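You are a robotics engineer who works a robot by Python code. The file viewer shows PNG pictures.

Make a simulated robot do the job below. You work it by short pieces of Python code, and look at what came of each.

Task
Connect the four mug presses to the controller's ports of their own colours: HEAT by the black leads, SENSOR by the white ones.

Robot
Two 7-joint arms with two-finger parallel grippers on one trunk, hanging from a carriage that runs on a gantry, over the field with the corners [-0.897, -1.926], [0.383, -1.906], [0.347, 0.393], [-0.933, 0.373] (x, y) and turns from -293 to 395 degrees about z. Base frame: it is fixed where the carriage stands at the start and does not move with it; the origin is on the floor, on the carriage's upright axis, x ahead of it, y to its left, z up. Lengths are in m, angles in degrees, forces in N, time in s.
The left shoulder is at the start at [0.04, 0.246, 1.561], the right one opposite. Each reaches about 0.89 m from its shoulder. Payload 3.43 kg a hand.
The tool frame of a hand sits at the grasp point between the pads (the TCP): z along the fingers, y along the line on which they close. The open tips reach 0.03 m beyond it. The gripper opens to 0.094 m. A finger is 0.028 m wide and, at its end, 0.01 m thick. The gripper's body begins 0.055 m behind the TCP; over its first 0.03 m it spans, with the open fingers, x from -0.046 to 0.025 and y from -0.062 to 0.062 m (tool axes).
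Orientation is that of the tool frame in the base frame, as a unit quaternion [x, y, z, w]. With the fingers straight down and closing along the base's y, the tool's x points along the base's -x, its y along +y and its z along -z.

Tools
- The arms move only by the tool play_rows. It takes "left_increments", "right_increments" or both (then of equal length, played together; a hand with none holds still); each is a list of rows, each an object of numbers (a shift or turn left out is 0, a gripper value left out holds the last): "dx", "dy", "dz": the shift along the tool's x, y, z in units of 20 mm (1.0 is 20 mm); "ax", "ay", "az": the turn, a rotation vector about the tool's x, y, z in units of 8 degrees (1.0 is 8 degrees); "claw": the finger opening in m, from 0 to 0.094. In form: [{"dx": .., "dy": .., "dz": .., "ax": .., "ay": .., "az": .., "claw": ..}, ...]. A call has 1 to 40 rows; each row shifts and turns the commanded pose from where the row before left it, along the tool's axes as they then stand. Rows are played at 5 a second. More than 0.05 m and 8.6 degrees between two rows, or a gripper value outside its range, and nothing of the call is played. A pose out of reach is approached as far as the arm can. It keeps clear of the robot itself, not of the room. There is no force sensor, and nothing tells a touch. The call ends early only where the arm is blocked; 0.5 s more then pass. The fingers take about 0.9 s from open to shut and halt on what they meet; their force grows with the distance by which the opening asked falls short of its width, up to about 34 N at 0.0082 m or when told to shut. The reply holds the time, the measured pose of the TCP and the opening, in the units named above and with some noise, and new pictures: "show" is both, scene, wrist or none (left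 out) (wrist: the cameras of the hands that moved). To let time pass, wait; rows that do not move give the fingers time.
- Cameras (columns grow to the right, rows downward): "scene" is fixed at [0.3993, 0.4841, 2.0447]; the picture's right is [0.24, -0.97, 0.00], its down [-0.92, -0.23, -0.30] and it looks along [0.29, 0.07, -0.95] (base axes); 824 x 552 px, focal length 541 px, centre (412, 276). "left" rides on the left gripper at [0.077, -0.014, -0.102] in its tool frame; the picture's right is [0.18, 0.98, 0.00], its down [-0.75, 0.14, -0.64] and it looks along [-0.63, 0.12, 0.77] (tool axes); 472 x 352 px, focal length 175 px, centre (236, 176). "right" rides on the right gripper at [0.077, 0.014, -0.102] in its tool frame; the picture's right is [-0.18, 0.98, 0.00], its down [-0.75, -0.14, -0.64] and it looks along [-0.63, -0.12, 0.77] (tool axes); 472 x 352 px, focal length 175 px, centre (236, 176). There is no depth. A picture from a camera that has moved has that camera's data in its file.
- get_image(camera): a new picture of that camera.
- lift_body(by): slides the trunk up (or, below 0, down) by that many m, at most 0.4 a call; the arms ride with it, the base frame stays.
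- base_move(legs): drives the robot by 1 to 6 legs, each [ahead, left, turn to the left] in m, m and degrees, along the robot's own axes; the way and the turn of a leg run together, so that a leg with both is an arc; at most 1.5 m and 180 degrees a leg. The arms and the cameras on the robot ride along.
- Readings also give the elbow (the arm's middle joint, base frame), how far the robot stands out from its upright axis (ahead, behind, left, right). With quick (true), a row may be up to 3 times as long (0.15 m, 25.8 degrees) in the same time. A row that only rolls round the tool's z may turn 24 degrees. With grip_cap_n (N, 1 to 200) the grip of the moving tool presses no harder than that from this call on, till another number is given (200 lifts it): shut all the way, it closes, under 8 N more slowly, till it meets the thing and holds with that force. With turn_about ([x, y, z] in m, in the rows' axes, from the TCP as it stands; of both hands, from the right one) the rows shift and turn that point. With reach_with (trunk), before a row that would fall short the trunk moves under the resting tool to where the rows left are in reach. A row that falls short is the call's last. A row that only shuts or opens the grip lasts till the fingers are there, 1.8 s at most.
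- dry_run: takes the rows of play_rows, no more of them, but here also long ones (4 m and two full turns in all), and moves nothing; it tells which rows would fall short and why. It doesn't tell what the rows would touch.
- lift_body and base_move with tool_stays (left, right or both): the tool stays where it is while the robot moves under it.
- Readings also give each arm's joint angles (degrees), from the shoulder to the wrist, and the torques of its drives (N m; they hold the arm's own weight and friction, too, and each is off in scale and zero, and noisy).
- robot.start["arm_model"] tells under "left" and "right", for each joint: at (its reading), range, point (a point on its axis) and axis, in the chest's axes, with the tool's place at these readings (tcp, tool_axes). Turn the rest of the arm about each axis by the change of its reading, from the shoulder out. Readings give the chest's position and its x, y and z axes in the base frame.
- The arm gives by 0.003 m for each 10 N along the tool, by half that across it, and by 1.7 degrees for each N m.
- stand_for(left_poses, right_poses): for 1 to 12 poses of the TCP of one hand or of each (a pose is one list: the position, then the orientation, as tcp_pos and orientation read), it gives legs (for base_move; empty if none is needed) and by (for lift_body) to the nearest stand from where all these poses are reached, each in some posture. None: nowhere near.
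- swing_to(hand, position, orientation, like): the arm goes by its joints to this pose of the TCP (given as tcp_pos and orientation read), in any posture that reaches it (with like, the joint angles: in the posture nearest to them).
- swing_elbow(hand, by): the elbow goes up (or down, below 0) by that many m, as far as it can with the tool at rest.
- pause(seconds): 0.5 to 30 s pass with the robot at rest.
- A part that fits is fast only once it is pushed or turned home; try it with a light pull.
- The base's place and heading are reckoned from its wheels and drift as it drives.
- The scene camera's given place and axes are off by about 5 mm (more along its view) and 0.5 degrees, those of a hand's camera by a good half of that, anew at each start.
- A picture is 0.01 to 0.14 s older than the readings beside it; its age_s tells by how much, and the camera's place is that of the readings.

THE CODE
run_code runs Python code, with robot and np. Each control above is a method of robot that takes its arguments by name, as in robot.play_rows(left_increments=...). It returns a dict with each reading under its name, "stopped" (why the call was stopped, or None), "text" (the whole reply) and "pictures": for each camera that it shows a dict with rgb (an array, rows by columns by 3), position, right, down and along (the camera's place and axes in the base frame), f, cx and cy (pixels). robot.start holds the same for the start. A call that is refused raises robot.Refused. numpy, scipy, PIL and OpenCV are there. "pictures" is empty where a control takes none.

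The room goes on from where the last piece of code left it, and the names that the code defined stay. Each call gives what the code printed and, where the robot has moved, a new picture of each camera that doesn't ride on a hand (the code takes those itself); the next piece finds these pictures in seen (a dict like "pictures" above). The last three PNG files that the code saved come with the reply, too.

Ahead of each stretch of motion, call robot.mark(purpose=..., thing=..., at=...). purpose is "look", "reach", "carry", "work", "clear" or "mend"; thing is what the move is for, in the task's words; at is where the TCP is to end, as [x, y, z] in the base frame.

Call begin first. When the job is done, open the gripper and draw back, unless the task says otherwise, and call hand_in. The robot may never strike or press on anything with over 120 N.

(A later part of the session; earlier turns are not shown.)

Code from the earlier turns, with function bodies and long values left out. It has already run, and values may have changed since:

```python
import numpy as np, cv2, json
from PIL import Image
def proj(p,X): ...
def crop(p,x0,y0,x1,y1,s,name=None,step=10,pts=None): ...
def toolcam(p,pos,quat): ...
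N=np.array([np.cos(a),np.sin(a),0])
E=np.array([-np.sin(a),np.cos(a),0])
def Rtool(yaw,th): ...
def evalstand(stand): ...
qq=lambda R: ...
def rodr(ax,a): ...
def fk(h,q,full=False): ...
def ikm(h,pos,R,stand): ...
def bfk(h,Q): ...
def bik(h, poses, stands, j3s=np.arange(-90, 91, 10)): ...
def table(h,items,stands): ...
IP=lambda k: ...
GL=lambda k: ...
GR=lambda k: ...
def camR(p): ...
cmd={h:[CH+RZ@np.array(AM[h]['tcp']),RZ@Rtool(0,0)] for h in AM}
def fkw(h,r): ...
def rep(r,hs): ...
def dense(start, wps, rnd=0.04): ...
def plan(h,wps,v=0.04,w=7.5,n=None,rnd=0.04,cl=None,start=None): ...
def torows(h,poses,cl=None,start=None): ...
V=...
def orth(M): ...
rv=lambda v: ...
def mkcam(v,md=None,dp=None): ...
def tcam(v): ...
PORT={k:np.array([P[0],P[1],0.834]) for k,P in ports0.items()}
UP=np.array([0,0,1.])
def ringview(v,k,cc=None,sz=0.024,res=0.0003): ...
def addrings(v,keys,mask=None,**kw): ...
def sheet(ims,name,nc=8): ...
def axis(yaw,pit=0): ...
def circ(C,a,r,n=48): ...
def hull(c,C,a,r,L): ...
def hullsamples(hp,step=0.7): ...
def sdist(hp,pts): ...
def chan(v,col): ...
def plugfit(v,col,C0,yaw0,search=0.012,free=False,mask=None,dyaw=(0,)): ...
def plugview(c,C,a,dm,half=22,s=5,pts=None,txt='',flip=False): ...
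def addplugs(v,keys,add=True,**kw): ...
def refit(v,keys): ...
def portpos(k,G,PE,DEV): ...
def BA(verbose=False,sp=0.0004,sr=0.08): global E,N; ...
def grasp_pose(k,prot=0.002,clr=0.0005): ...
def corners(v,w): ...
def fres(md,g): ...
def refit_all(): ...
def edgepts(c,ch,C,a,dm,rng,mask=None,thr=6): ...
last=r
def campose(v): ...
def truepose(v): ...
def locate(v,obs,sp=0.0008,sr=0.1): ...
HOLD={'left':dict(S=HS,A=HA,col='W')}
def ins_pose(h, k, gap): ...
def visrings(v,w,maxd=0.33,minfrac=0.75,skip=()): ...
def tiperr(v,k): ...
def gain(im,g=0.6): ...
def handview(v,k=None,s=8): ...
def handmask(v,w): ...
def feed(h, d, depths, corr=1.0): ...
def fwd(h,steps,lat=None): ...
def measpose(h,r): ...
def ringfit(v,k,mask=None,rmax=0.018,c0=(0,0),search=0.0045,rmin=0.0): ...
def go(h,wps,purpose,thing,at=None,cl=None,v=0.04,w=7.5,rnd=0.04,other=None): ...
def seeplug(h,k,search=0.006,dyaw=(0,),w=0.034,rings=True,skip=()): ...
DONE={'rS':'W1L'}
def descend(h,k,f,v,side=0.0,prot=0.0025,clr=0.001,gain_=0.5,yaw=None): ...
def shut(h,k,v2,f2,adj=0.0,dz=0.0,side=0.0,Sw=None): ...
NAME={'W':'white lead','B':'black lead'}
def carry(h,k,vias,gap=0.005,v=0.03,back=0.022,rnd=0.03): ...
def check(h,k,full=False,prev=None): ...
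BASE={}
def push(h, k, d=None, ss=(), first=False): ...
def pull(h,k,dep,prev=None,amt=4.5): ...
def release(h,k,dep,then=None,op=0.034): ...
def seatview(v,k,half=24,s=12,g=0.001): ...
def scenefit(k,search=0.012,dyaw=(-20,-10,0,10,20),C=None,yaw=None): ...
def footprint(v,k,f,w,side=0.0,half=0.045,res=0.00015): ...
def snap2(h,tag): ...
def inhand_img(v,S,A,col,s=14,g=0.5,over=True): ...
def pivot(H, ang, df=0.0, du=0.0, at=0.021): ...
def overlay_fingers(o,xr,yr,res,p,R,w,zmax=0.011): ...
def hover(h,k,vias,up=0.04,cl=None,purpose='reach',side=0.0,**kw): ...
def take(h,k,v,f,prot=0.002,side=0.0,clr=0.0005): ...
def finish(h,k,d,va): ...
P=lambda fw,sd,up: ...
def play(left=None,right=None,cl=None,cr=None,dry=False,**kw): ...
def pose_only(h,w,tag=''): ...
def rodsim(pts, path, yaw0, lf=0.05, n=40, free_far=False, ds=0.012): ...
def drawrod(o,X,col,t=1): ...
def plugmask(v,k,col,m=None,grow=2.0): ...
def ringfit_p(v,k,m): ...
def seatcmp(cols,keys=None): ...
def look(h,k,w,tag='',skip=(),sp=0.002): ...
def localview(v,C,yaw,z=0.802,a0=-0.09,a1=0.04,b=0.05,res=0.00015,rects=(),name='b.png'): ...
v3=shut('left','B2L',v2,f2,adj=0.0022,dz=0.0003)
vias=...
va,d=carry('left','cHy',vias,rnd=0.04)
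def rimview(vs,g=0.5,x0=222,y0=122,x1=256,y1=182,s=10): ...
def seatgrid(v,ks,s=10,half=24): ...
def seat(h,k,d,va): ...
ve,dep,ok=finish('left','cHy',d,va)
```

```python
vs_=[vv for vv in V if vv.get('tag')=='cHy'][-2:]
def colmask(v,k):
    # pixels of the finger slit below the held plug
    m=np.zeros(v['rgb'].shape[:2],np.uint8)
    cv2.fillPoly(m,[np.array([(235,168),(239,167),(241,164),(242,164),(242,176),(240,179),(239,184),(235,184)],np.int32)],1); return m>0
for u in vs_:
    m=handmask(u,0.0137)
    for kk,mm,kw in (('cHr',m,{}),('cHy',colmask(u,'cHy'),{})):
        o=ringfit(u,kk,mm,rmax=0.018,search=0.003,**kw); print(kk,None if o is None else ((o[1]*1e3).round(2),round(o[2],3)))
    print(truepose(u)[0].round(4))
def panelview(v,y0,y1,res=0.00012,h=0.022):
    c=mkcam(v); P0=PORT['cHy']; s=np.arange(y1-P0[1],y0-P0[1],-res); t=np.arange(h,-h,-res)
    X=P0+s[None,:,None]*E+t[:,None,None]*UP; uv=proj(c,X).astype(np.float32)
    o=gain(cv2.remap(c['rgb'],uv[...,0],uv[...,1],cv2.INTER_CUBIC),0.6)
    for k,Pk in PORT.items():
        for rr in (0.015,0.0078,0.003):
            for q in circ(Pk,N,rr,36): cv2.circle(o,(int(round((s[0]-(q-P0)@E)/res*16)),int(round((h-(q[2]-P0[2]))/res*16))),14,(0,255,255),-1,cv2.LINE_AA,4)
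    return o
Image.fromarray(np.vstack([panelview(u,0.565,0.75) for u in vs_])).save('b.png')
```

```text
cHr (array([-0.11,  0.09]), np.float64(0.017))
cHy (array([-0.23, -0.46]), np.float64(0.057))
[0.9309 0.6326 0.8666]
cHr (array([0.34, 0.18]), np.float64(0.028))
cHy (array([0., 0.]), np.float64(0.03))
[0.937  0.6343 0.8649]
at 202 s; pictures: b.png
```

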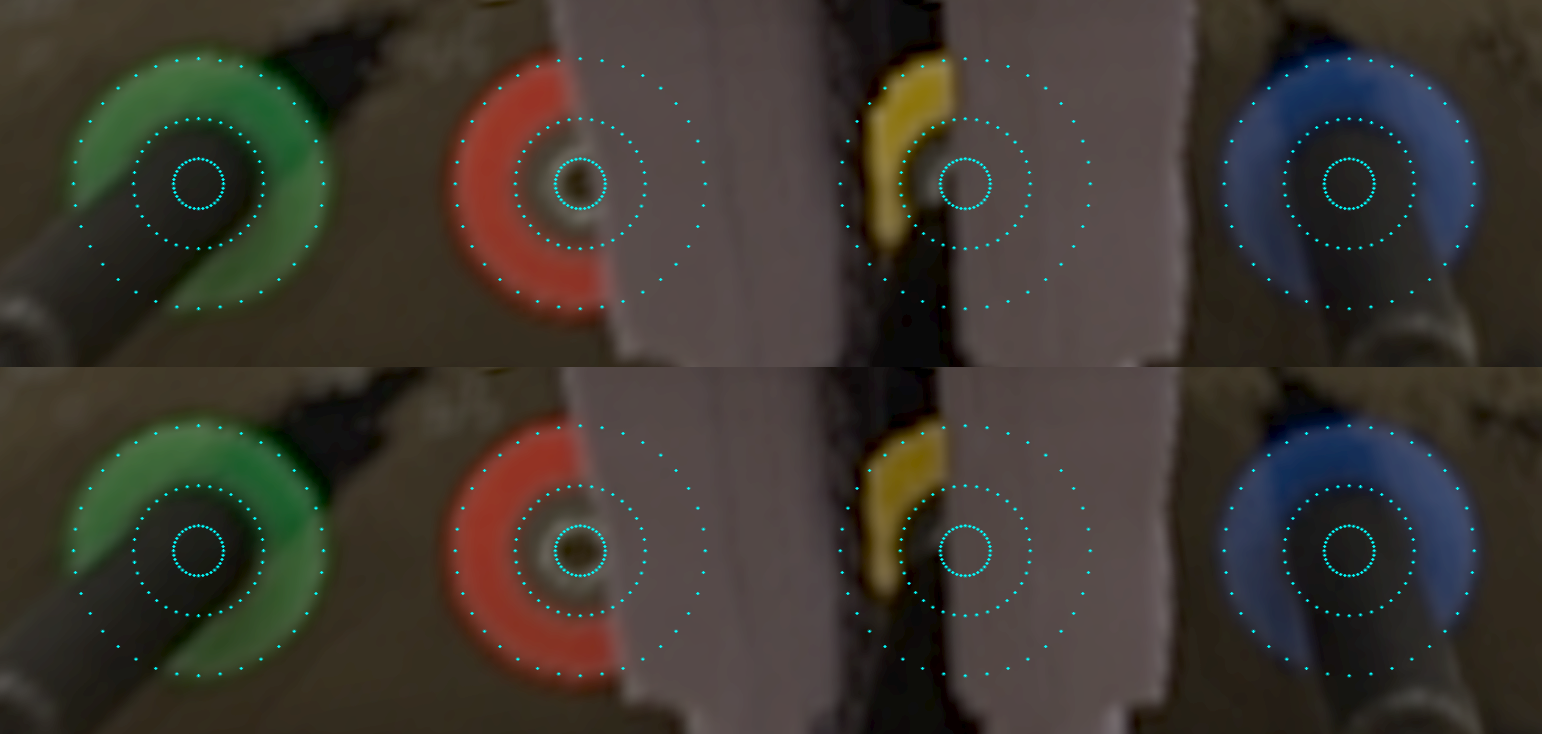

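```python
b_,R_=BASE['left']; BASE['left']=(b_+UP*0.0010-E*0.0006,R_)
push('left','cHy',None,[-0.5,-0.5,2,5])
vb,d=check('left','cHy',prev=ve)
m=handmask(vb,0.0137); print(ringfit(vb,'cHr',m,search=0.003)[1]*1e3)
```

```text
left cmd [0.9414 0.634  0.8651] meas-cmd [-0.5 -0.1  0.5] [ 0.1   0.31 -0.18] fk-cmd [-1.6  0.1  2.5] [ 0.25  0.28 -0.1 ] w 0.0137
   q [7.2, 13.5, 16.1, 89.2, -46.8, -75.5, 47.9] tau [16.08, 6.64, 3.98, 9.22, 0.83, 0.78, -0.18] chest z 1.3509 t 202.7 stopped None
bS [-2.3  0.4] s=0.040; [cHg] [-1.5  1.2] s=0.180; [cHb] [-0.9  0.9] s=0.282; [cSb] [-0.3  0.1] s=0.076; 
dp [-0.92  0.73  0.22] [-0.    0.    0.04] res px [[0.03, 0.04], [-0.13, -0.6], [0.02, 0.25]]
cHy pin tip: gap -2.2  left -0.04  up 0.37 mm;  axis yaw -0.10 pitch -0.30
[0.1623 0.1338]
at 203 s; pictures: scene, a.png
```

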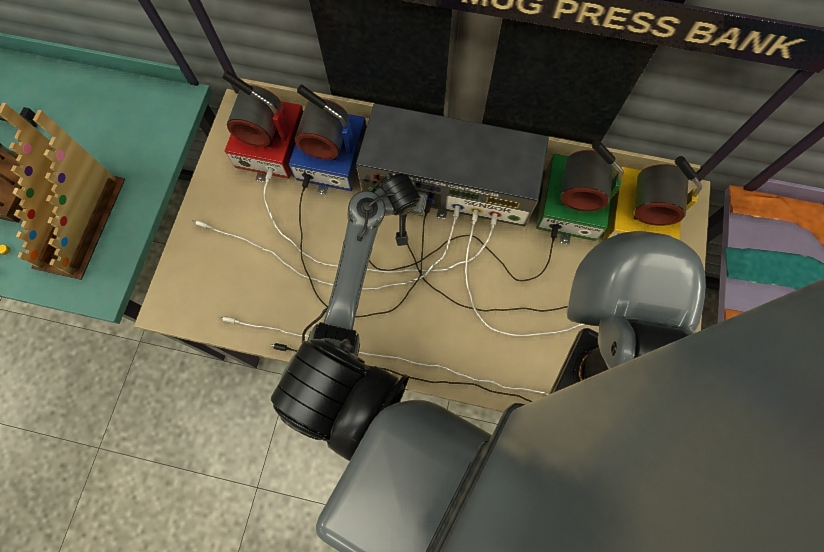

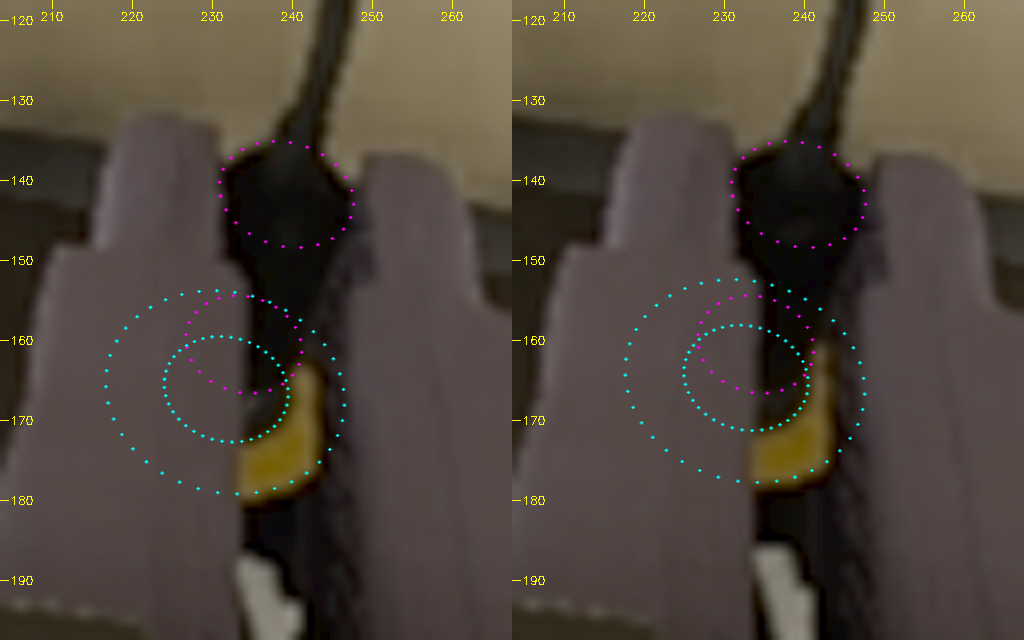

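```python
push('left','cHy',None,[9,13,16.5,19.5,20.5,20.5])
vc,d=check('left','cHy',prev=vb); dep=d@N*1e3
if dep>7.9:
    ve,d=pull('left','cHy',dep,prev=vc)
Image.fromarray(rimview([vv for vv in V if vv.get('tag')=='cHy'][-4:])).save('b.png')
```

```text
left cmd [0.9569 0.6342 0.8673] meas-cmd [-9.5  0.3 -1.5] [ 0.19  1.25 -0.05] fk-cmd [-6.2  0.1  1.9] [ 0.24  1.   -0.12] w 0.0137
   q [9.6, 13.5, 16.3, 86.7, -47.1, -76.3, 47.3] tau [21.33, 8.64, 4.61, 10.15, 2.27, 2.87, -0.16] chest z 1.3501 t 204.0 stopped None
bS [-0.3 -0.5] s=0.035; [cHg] [-0.1  0.2] s=0.185; [cHb] [-0.6  0.6] s=0.306; [cSb] [ 0.  -0.2] s=0.077; 
dp [-0.17  0.04  0.4 ] [ 0.04  0.   -0.  ] res px [[0.02, 0.07], [-0.18, -0.47], [0.05, 0.0]]
cHy pin tip: gap -9.0  left -0.19  up 0.24 mm;  axis yaw -0.08 pitch -1.12
left cmd [0.9409 0.634  0.864 ] meas-cmd [5.  1.4 1.1] [ 0.18 -0.5   0.07] fk-cmd [1.9 0.3 1.2] [ 0.05 -0.42  0.11] w 0.0137
   q [7.0, 14.2, 15.2, 88.9, -45.3, -74.2, 47.7] tau [10.4, 6.34, 2.71, 8.51, -0.26, -0.76, -0.11] chest z 1.35 t 205.1 stopped None
bS [ 3.1 -1.2] s=0.034; [cHg] [ 2.  -0.6] s=0.155; [cHb] [ 0.1 -0.5] s=0.330; [cSb] [-0.3 -1.5] s=0.077; 
dp [ 1.45 -0.87  0.2 ] [-0.01 -0.    0.01] res px [[-0.0, 0.05], [-0.09, -0.5], [0.01, 0.21]]
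cHy pin tip: gap -8.7  left -0.22  up 0.38 mm;  axis yaw 0.09 pitch 0.46
depth before 9.0 under pull 8.7
at 205 s; pictures: scene, a.png, b.png
```

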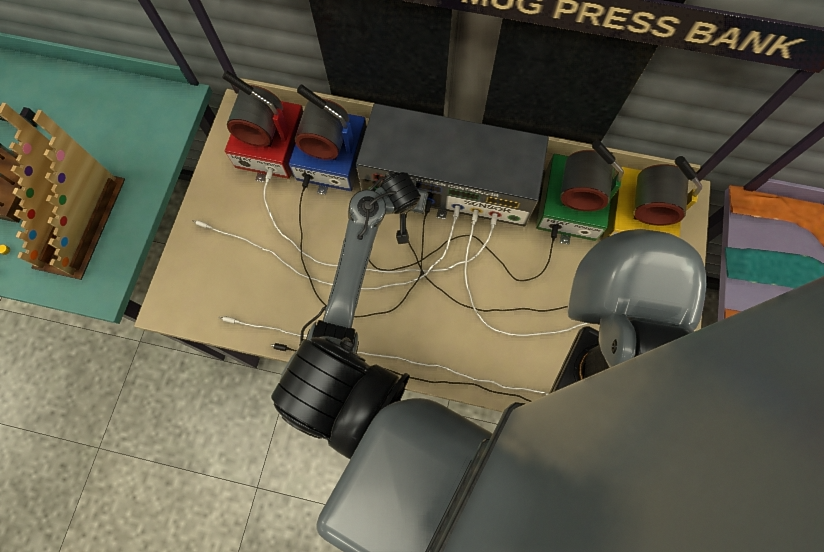

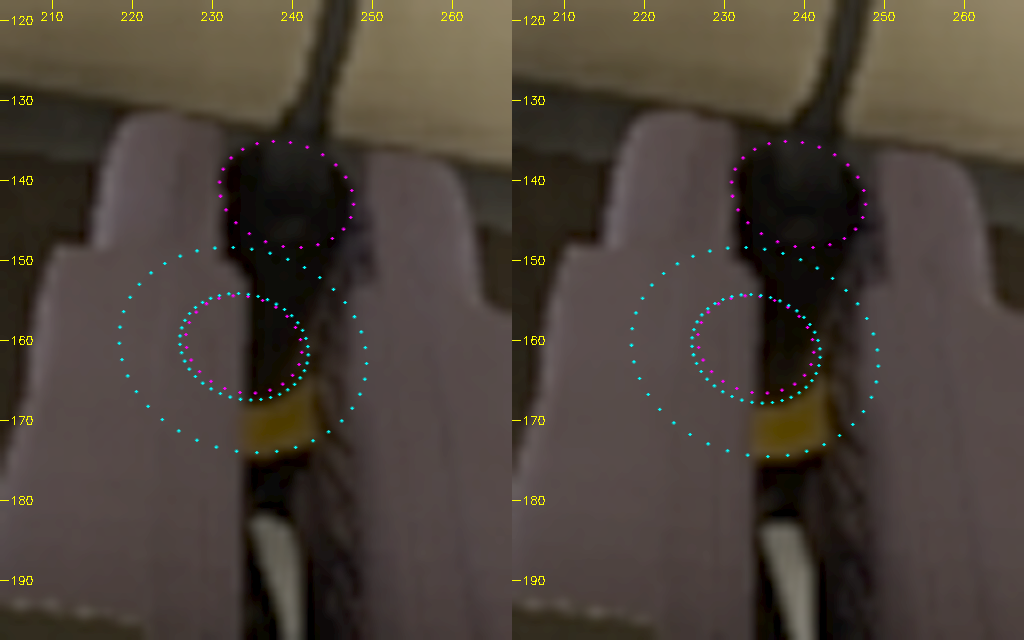

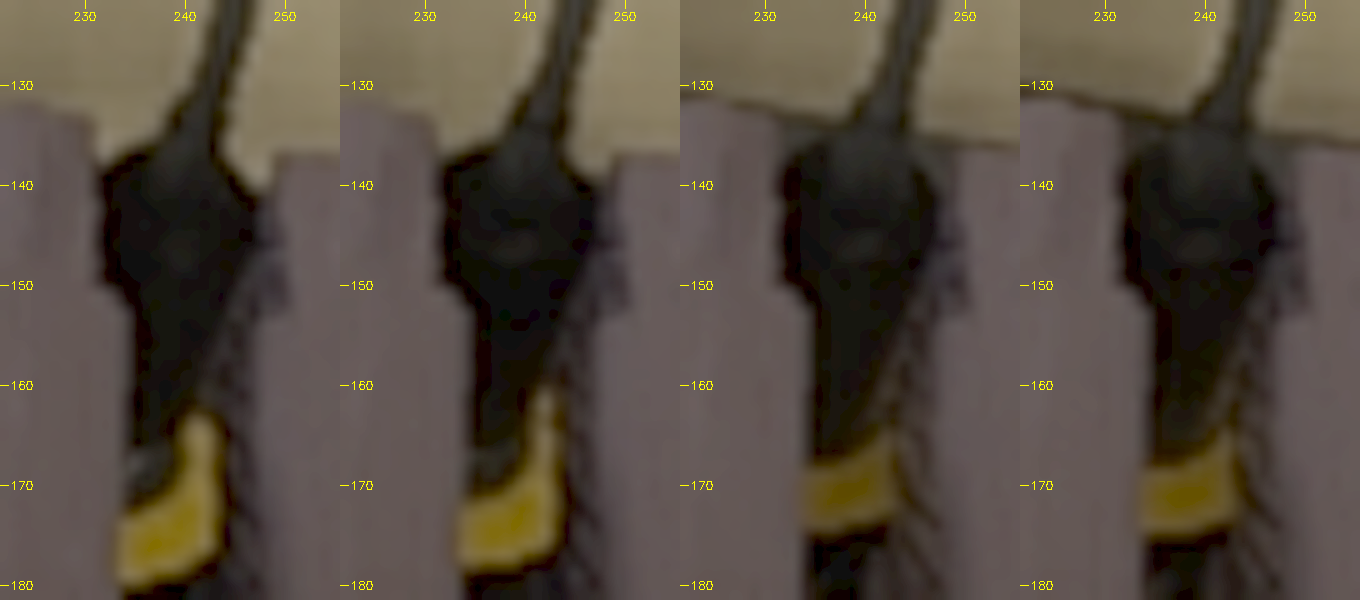

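```python
v=release('left','cHy',dep)
def relocate(v,w=0.034):
    m=handmask(v,w); obs=[]
    ks,_=visrings(v,w,minfrac=0.7,maxd=0.3)
    for kk in ks:
        if kk in DONE:
            if kk in ('rS','bS','gS','yS','cSy'): continue
            o=ringfit(v,kk,plugmask(v,kk,DONE[kk][0],m),rmax=0.0185,rmin=0.010,search=0.0045); wt=0.4; lim=0.25
        else: o=ringfit(v,kk,m); wt=0.15; lim=0.12
        if o is not None and o[2]<lim: obs.append((kk,o[0],wt)); print(kk,(o[1]*1e3).round(1),end='; ')
    if obs: locate(v,obs,sp=0.0015,sr=0.08)
    v['obs']=obs
relocate(v); vy=v
Image.fromarray(seatgrid(v,['cHb','cHy','cHg','cSb'])).save('b.png')
Image.fromarray(gain(cv2.resize(v['rgb'][110:210,140:360],None,fx=7,fy=7,interpolation=cv2.INTER_CUBIC),0.55)).save('a.png')
```

```text
left cmd [0.9154 0.6336 0.8949] meas-cmd [2.7 1.5 0.8] [-0.03 -0.03 -0.08] fk-cmd [-0.3  0.4  2.1] [-0.06 -0.13 -0.01] w 0.0336
   q [6.0, 5.9, 24.9, 97.9, -54.5, -82.9, 46.8] tau [13.15, 5.18, 1.18, 8.19, 0.34, 0.17, -0.11] chest z 1.3499 t 206.8 stopped None
dp [-0.42  0.04 -0.47] [-0.01  0.01  0.01] res px [[0.01, -0.03]]
bS [-0.   0.1]; cHg [0.3 0.4]; cHy [0.2 0.4]; cSb [ 0.1 -0.3]; cSr [ 0.1 -0.1]; dp [-0.5  -0.19 -0.44] [-0.01  0.    0.03] res px [[0.03, 0.02], [-0.2, -0.25], [0.01, -0.25], [-0.02, 0.19], [0.02, 0.09]]
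at 207 s; pictures: scene, c.png, b.png, a.png
```

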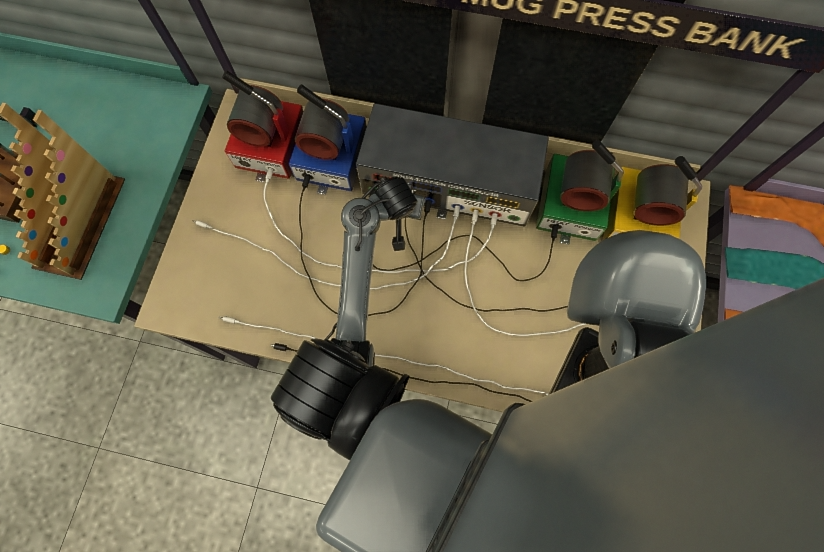

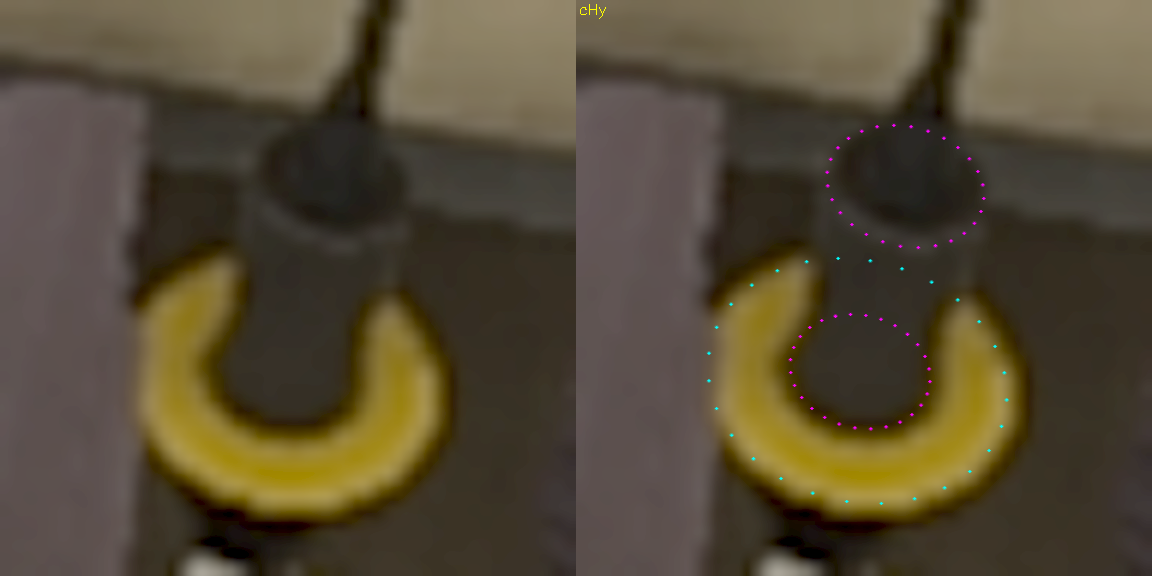

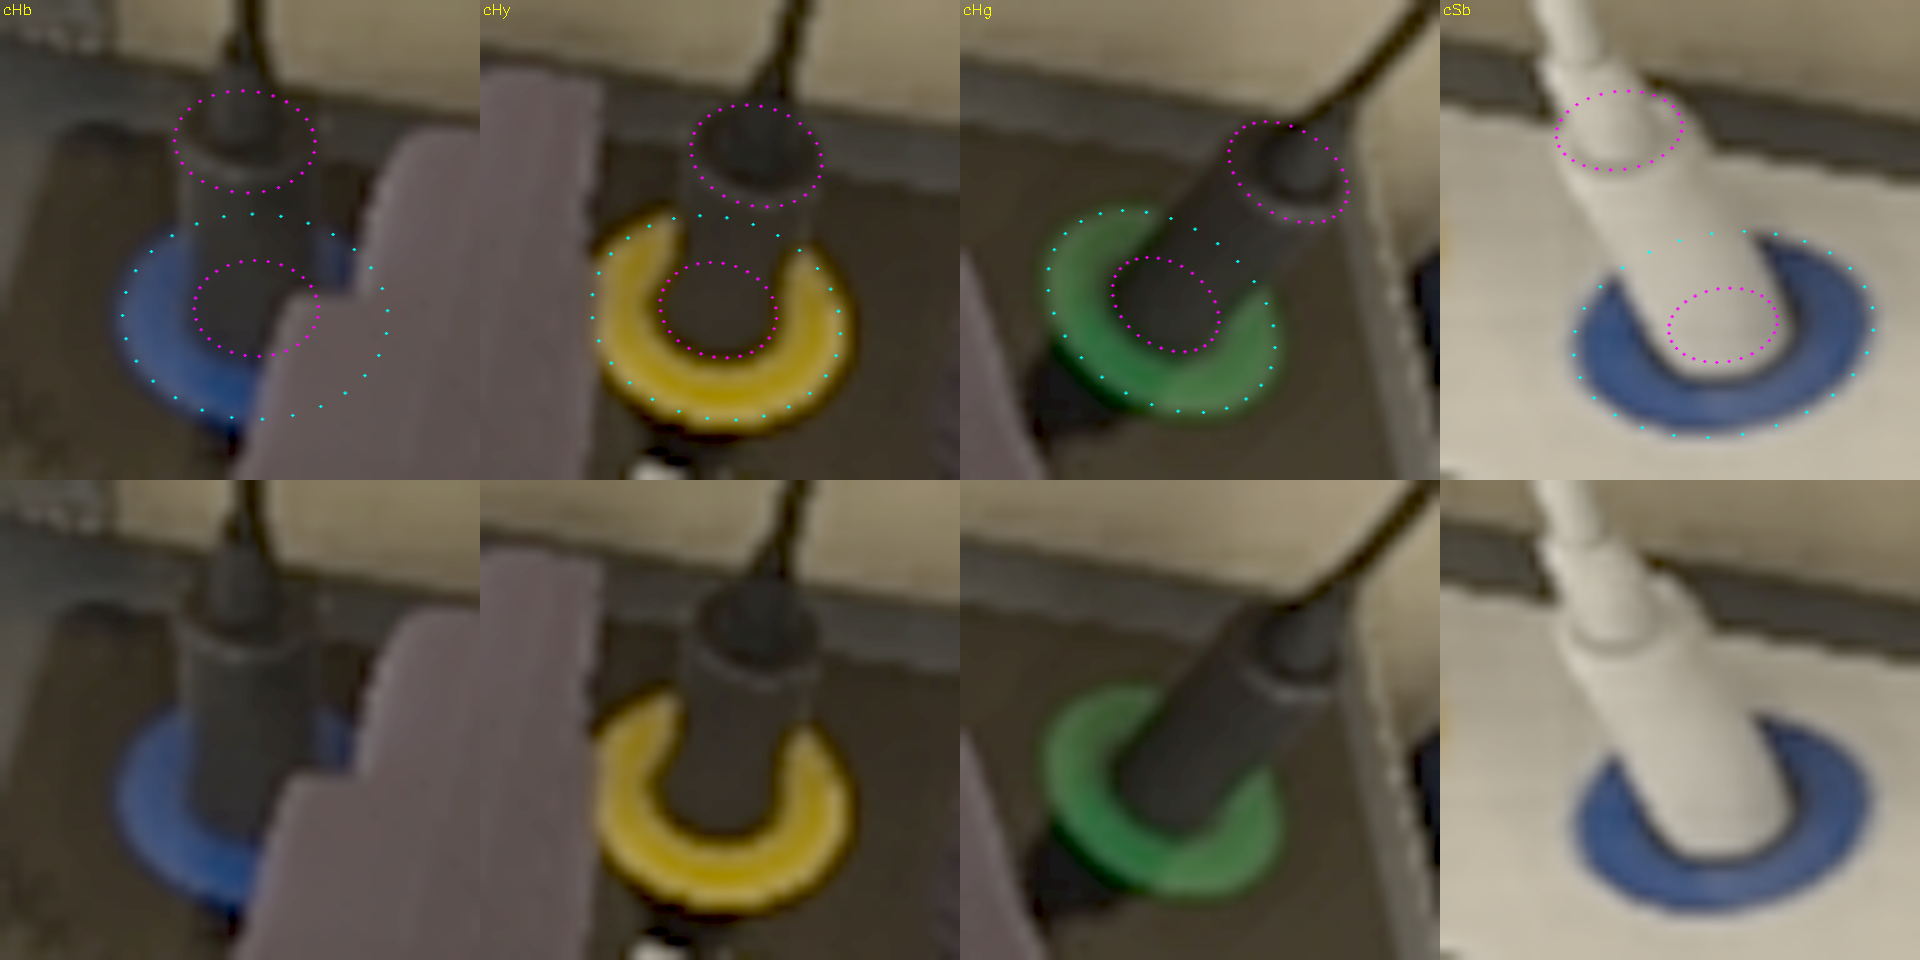

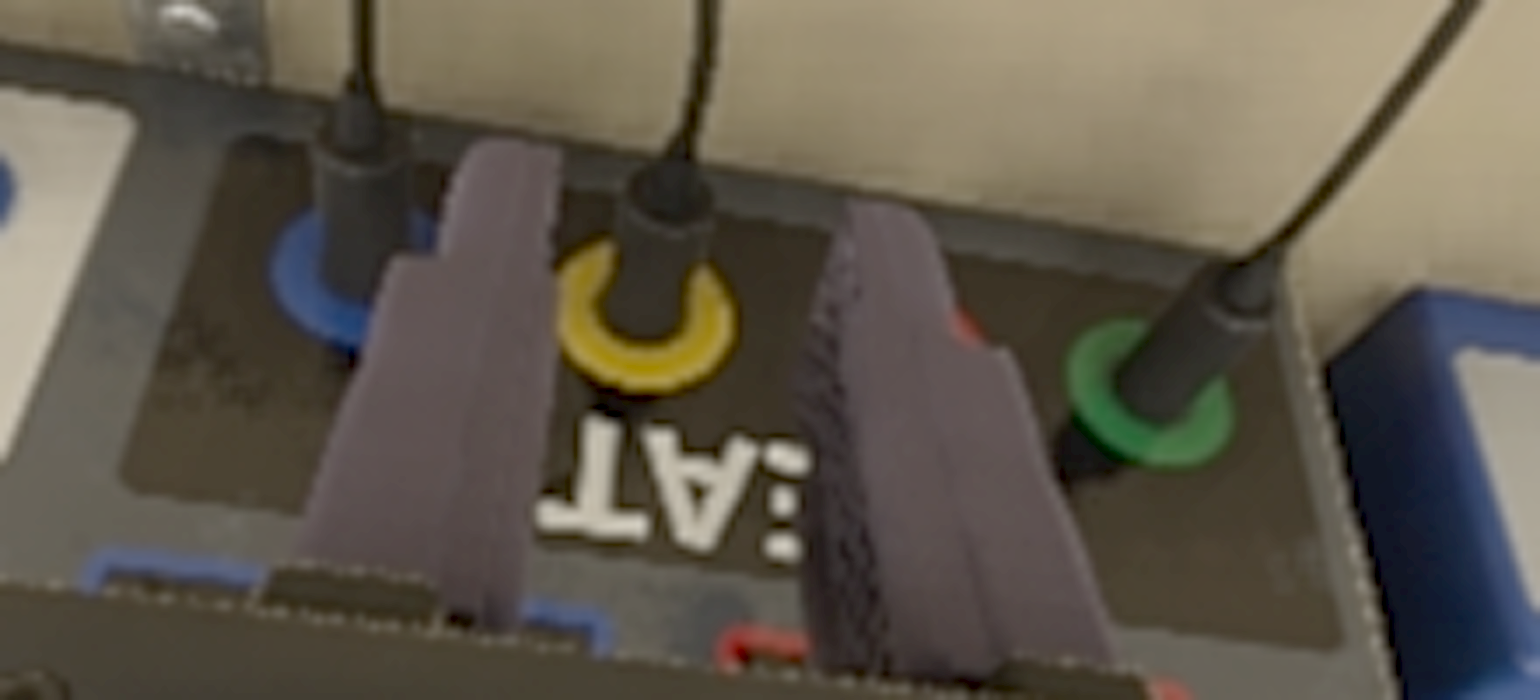

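```python
HOLD['left']=dict(S=np.array([-0.0148,0,0.0335]),A=np.array([-np.cos(np.radians(20)),0,np.sin(np.radians(20))]),col='B',key='B3R')
gp=ins_pose('left','cHb',0.0025); e=truepose(vy)[0]-cmd['left'][0]; print(e*1e3)
tg=(gp[0]-e*0.7-UP*0.0005,gp[1])
r=go('left',[(tg[0]-N*0.022+UP*0.026,tg[1]),(tg[0]-N*0.006+UP*0.005,tg[1]),tg],'mend',NAME['B'],v=0.02,rnd=0.012)
vb=snap2('left','cHb regrip'); relocate(vb); d=tiperr(vb,'cHb')
Image.fromarray(np.hstack([handview(vb,'cHb'),gain(crop(vb,205,118,269,198,8),0.55)])).save('a.png')
Image.fromarray(seatgrid(vb,['cHb','cHy','cHg','cSb'])).save('b.png')
```

```text
[-0.4116  0.2453  1.35  ]
DRY 5 every row is in reach
left cmd [0.9451 0.5876 0.8637] meas-cmd [1.8 0.4 1.6] [ 0.07 -0.04  0.05] fk-cmd [ 0.1 -0.6  0.1] [-0.01  0.02 -0.02] w 0.0336
   q [8.9, 14.6, 7.2, 88.2, -42.9, -75.1, 52.8] tau [13.79, 4.7, 3.49, 8.8, 0.19, 0.13, -0.2] chest z 1.3501 t 208.2 stopped None
cHg [ 0.3 -0.2]; cHr [-0.  -0.6]; cSb [-0.4 -1.2]; cSr [-0.8 -1.1]; dp [0.38 0.25 0.47] [-0.06 -0.    0.03] res px [[-0.26, -0.3], [0.06, -0.02], [-0.11, 0.34], [-0.01, 0.08]]
cHb pin tip: gap -8.3  left -0.50  up -0.47 mm;  axis yaw 0.04 pitch 0.01
at 208 s; pictures: scene, a.png, b.png
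```

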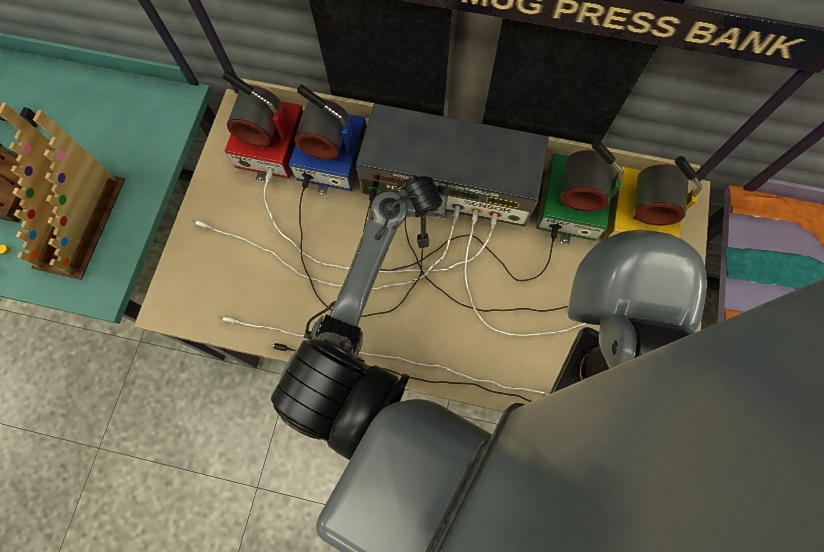

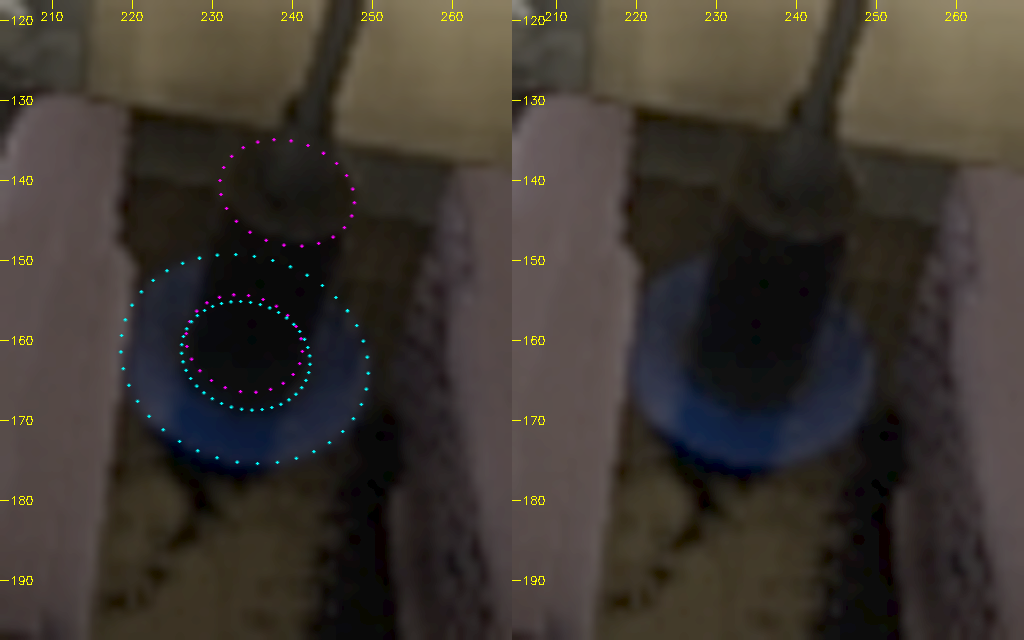

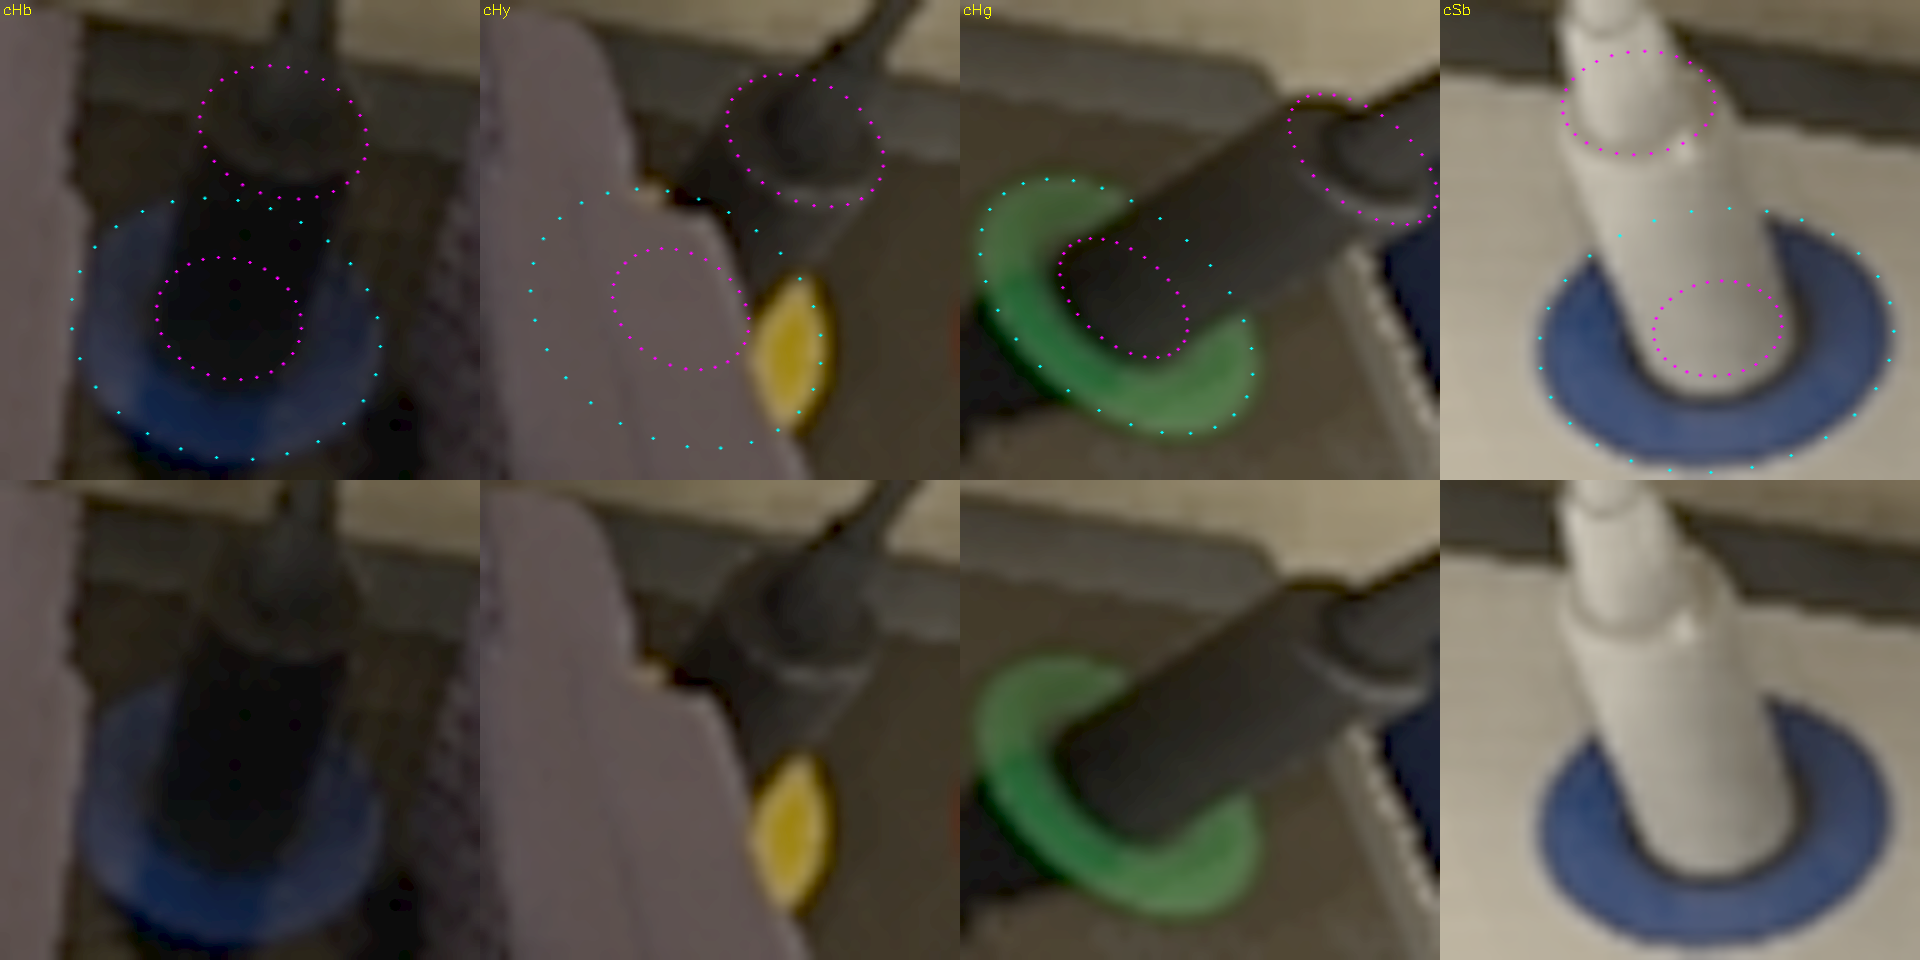

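```python
p_,R_=cmd['left']; BASE['left']=(p_-d,R_); b_=BASE['left'][0]
q=(b_+N*0.0073,R_)
robot.mark(purpose='mend',thing=NAME['B'],at=np.round(b_+N*0.009,4).tolist())
play(left=[q,q],cl={1:0.0})
vs1,d1=check('left','cHb',prev=vb); print('w',last['left_grip_width'])
if 0.0125<last['left_grip_width']<0.015:
    push('left','cHb',None,[11,14,17,19.5,21,21])
    vs2,d2=check('left','cHb',prev=vs1)
    Image.fromarray(rimview([vb,vs1,vs2,[vv for vv in V if vv.get('tag')=='cHg'][-2],[vv for vv in V if vv.get('tag')=='cHy'][-2]])).save('b.png')
```

```text
left cmd [0.9441 0.588  0.8641] meas-cmd [1.1 0.8 0.3] [ 0.07 -0.04  0.05] fk-cmd [0.  0.1 1.5] [-0.01 -0.06  0.01] w 0.0131
   q [8.7, 14.4, 7.7, 88.7, -43.3, -75.4, 52.8] tau [14.92, 5.21, 3.69, 8.37, 0.39, 0.13, -0.13] chest z 1.3501 t 209.0 stopped None
bS [-0.2  0.2] s=0.046; cHr [-0.   0.5] s=0.037; [cHg] [0.3 0.9] s=0.236; [cSb] [ 0.6 -0.1] s=0.087; [cSr] [1.  0.1] s=0.061; 
dp [-0.48 -0.41  0.06] [-0.02  0.   -0.02] res px [[-0.03, 0.09], [0.05, -0.15], [-0.05, 0.32], [-0.09, 0.12]]
cHb pin tip: gap -6.2  left -0.07  up 0.24 mm;  axis yaw 0.01 pitch 0.05
w 0.0131
left cmd [0.9578 0.5883 0.8667] meas-cmd [-9.5  1.7 -0.9] [ 0.32  1.47 -0.14] fk-cmd [-7.6 -0.7 -0.3] [ 0.23  1.35 -0.12] w 0.0133
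   q [10.7, 13.6, 8.5, 86.5, -44.3, -76.9, 52.1] tau [24.26, 6.95, 5.47, 10.51, 2.29, 3.02, -0.19] chest z 1.3505 t 210.4 stopped None
bS [-1.   1.9] s=0.045; cHr [0.4 2.1] s=0.035; [cHg] [0.3 2.5] s=0.223; [cSb] [1.8 1.5] s=0.097; [cSr] [2.6 1.5] s=0.064; 
dp [-1.19 -1.43 -0.93] [-0.02  0.    0.02] res px [[0.0, 0.06], [-0.0, -0.13], [-0.0, 0.22], [-0.06, 0.17]]
cHb pin tip: gap -7.6  left -0.10  up -1.10 mm;  axis yaw -0.10 pitch -1.41
at 210 s; pictures: scene, a.png, b.png
```

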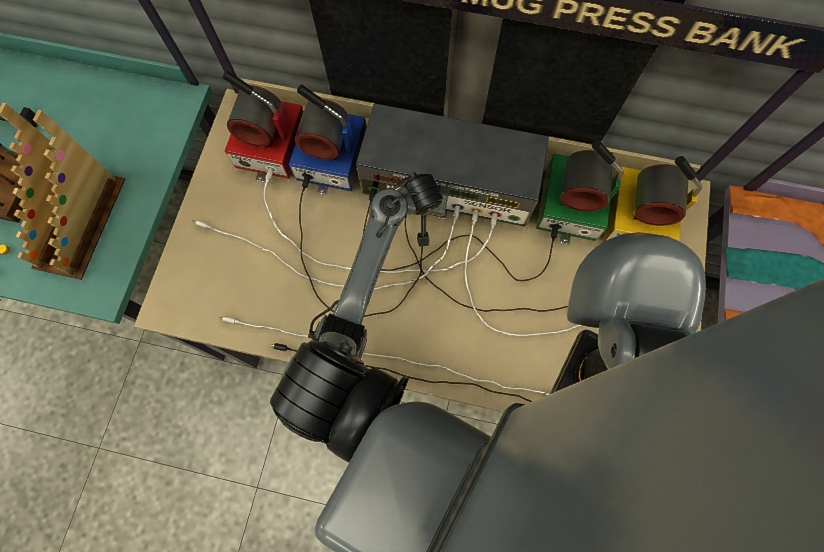

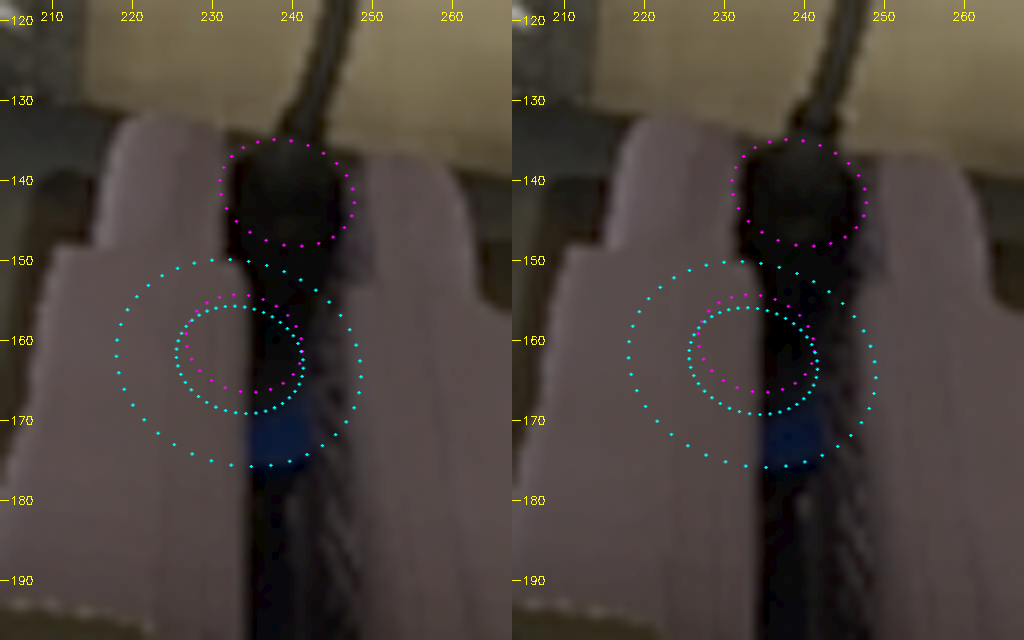

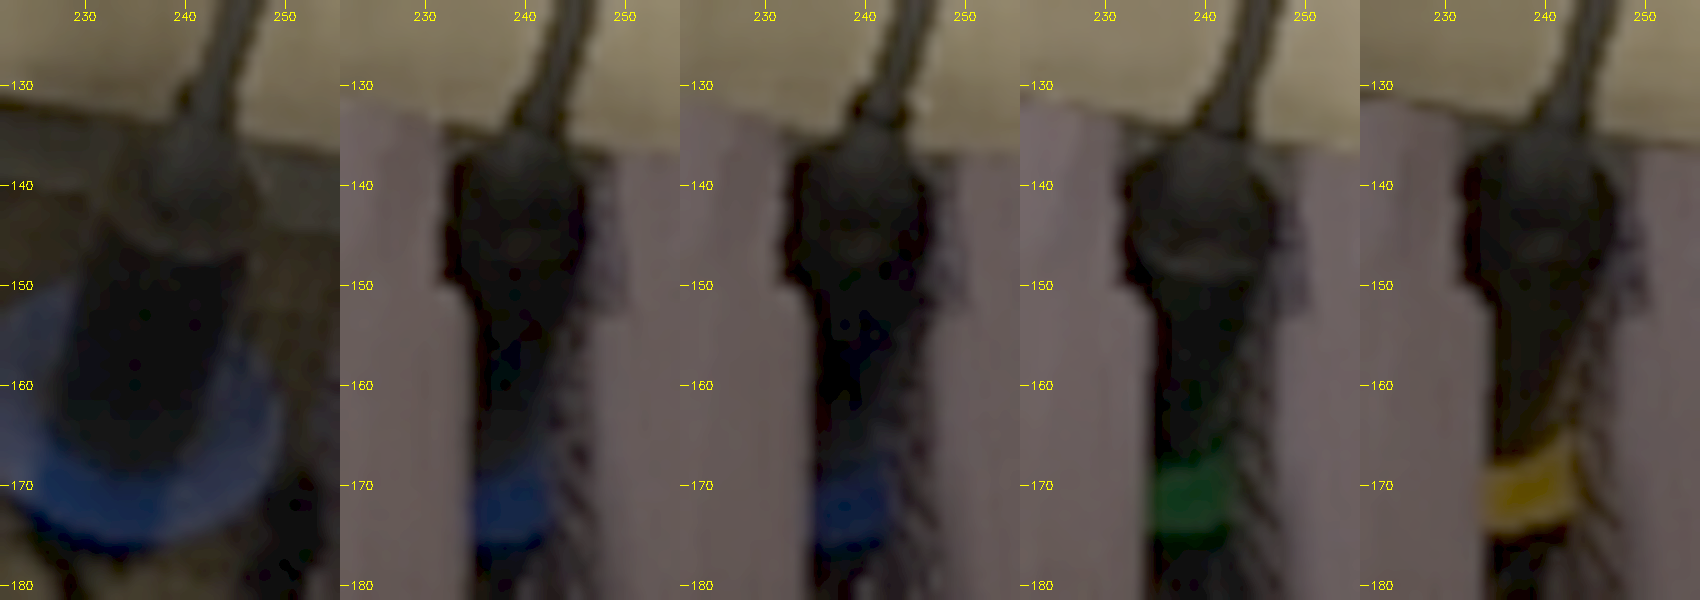

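```python
def hi(v,k,half=20,s=11,lo=0,hi_=70):
    c=mkcam(v); u=proj(c,PORT[k]-N*0.008); x0,y0=int(u[0])-half,int(u[1])-half
    im=cv2.resize(v['rgb'][y0:y0+2*half,x0:x0+2*half].astype(np.float32),None,fx=s,fy=s,interpolation=cv2.INTER_CUBIC)
    o=np.ascontiguousarray((np.clip((im-lo)/(hi_-lo),0,1)**0.8*255).astype(np.uint8)); a=o.copy(); T=lambda p:(((p-[x0,y0]+.5)*s-.5)*16).round().astype(np.int32)
    for C,r,col in ((PORT[k]-N*0.001,0.007,(255,0,255)),(PORT[k]-N*0.0282,0.007,(255,0,255)),(PORT[k],0.015,(0,255,255))):
        for q in T(proj(c,circ(C,N,r,28))): cv2.circle(o,tuple(int(z) for z in q),16,col,-1,cv2.LINE_AA,4)
    return np.vstack([o,a])
vdone={vv['tag'].split()[0]:vv for vv in V if vv.get('tag','').endswith('done')}
Image.fromarray(np.hstack([hi(vb,'cHb',hi_=40),hi(va,'cHb'),hi(va,'cHg'),hi(vy,'cHy')])).save('b.png')
```

```text
at 210 s; pictures: b.png
```

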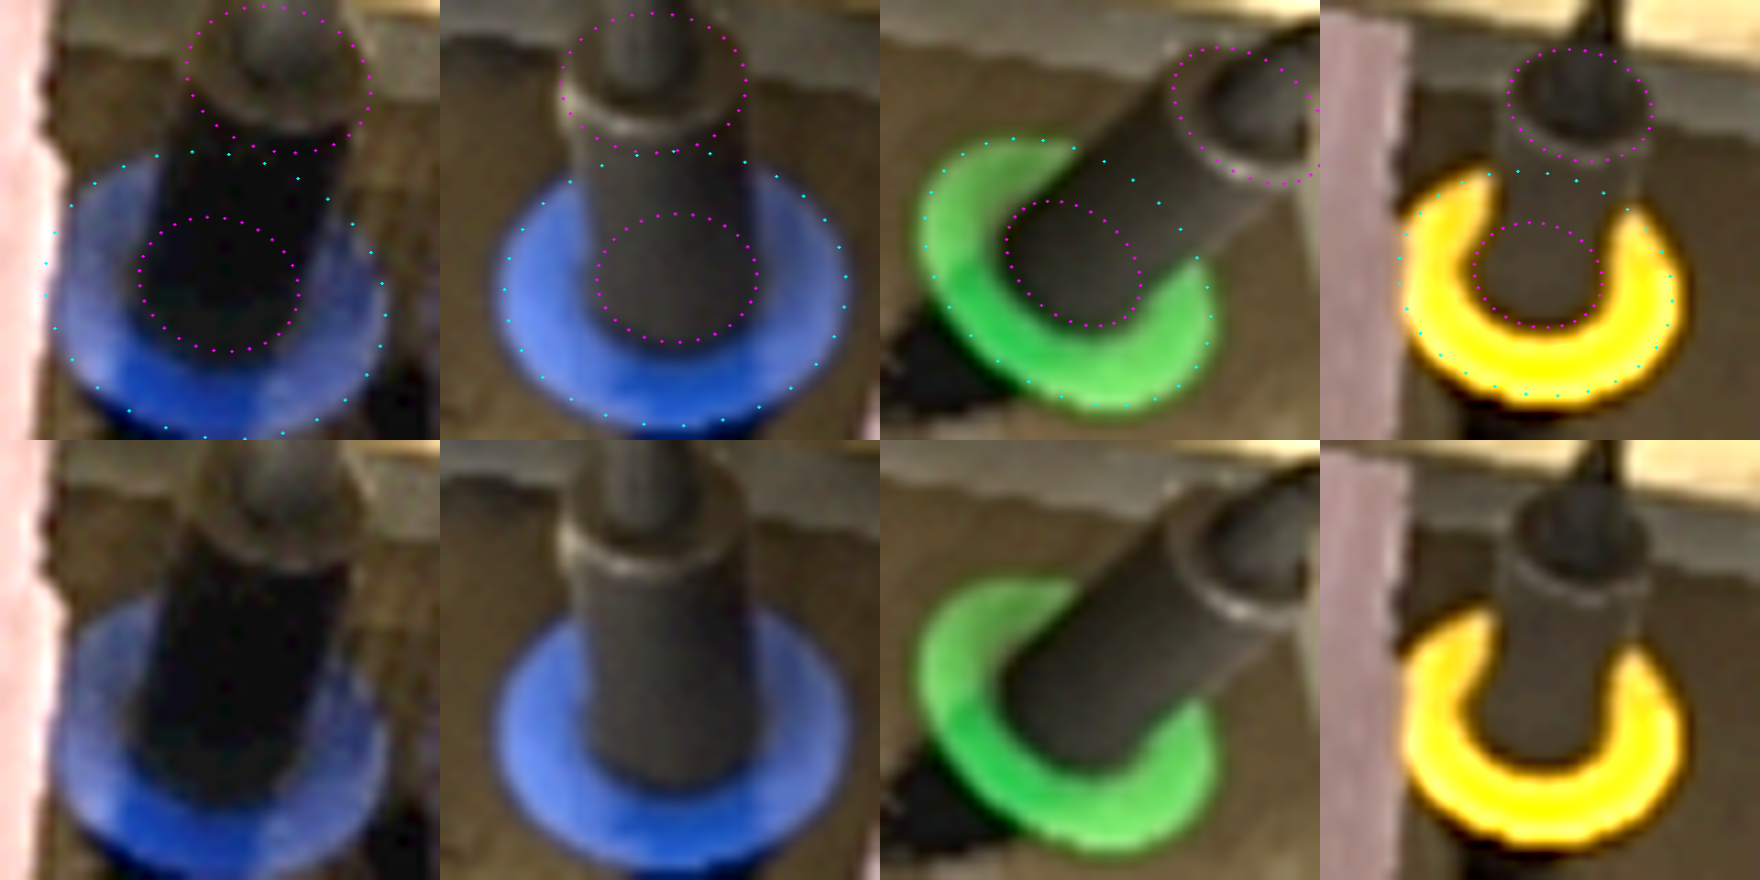

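```python
b_,R_=BASE['left']; p_=cmd['left'][0]
robot.mark(purpose='work',thing=NAME['B'],at=np.round(b_+N*0.009,4).tolist())
play(left=[(p_-N*0.003+UP*0.0010,R_),(p_-N*0.003+UP*0.0022,R_),(p_+UP*0.0026,R_),(p_+UP*0.0026,R_)])
vs3,d3=check('left','cHb',prev=vs2)
Image.fromarray(rimview([vs1,vs2,vs3,[vv for vv in V if vv.get('tag')=='cHg'][-2],[vv for vv in V if vv.get('tag')=='cHy'][-2]])).save('b.png')
```

```text
left cmd [0.9578 0.5883 0.8693] meas-cmd [-11.1   1.5  -4.1] [ 0.11  1.7  -0.29] fk-cmd [-6.6  0.  -1.7] [ 0.14  1.51 -0.26] w 0.0134
   q [11.0, 13.3, 9.1, 86.3, -44.8, -77.2, 51.8] tau [25.96, 7.89, 6.05, 12.86, 2.25, 2.72, -0.22] chest z 1.3505 t 211.3 stopped None
bS [ 2.6 -1.1] s=0.047; cHr [ 1.8 -0.8] s=0.036; [cHg] [ 2.6 -0.3] s=0.209; [cSb] [ 0.5 -1.3] s=0.089; [cSr] [-0.3 -1.3] s=0.062; 
dp [ 1.02 -1.15  0.24] [ 0.03 -0.    0.06] res px [[0.07, 0.14], [-0.0, -0.12], [-0.65, -0.63], [0.06, 0.27], [0.03, 0.22]]
cHb pin tip: gap -8.2  left -0.14  up -0.64 mm;  axis yaw -0.21 pitch -1.60
at 211 s; pictures: scene, a.png, b.png
```

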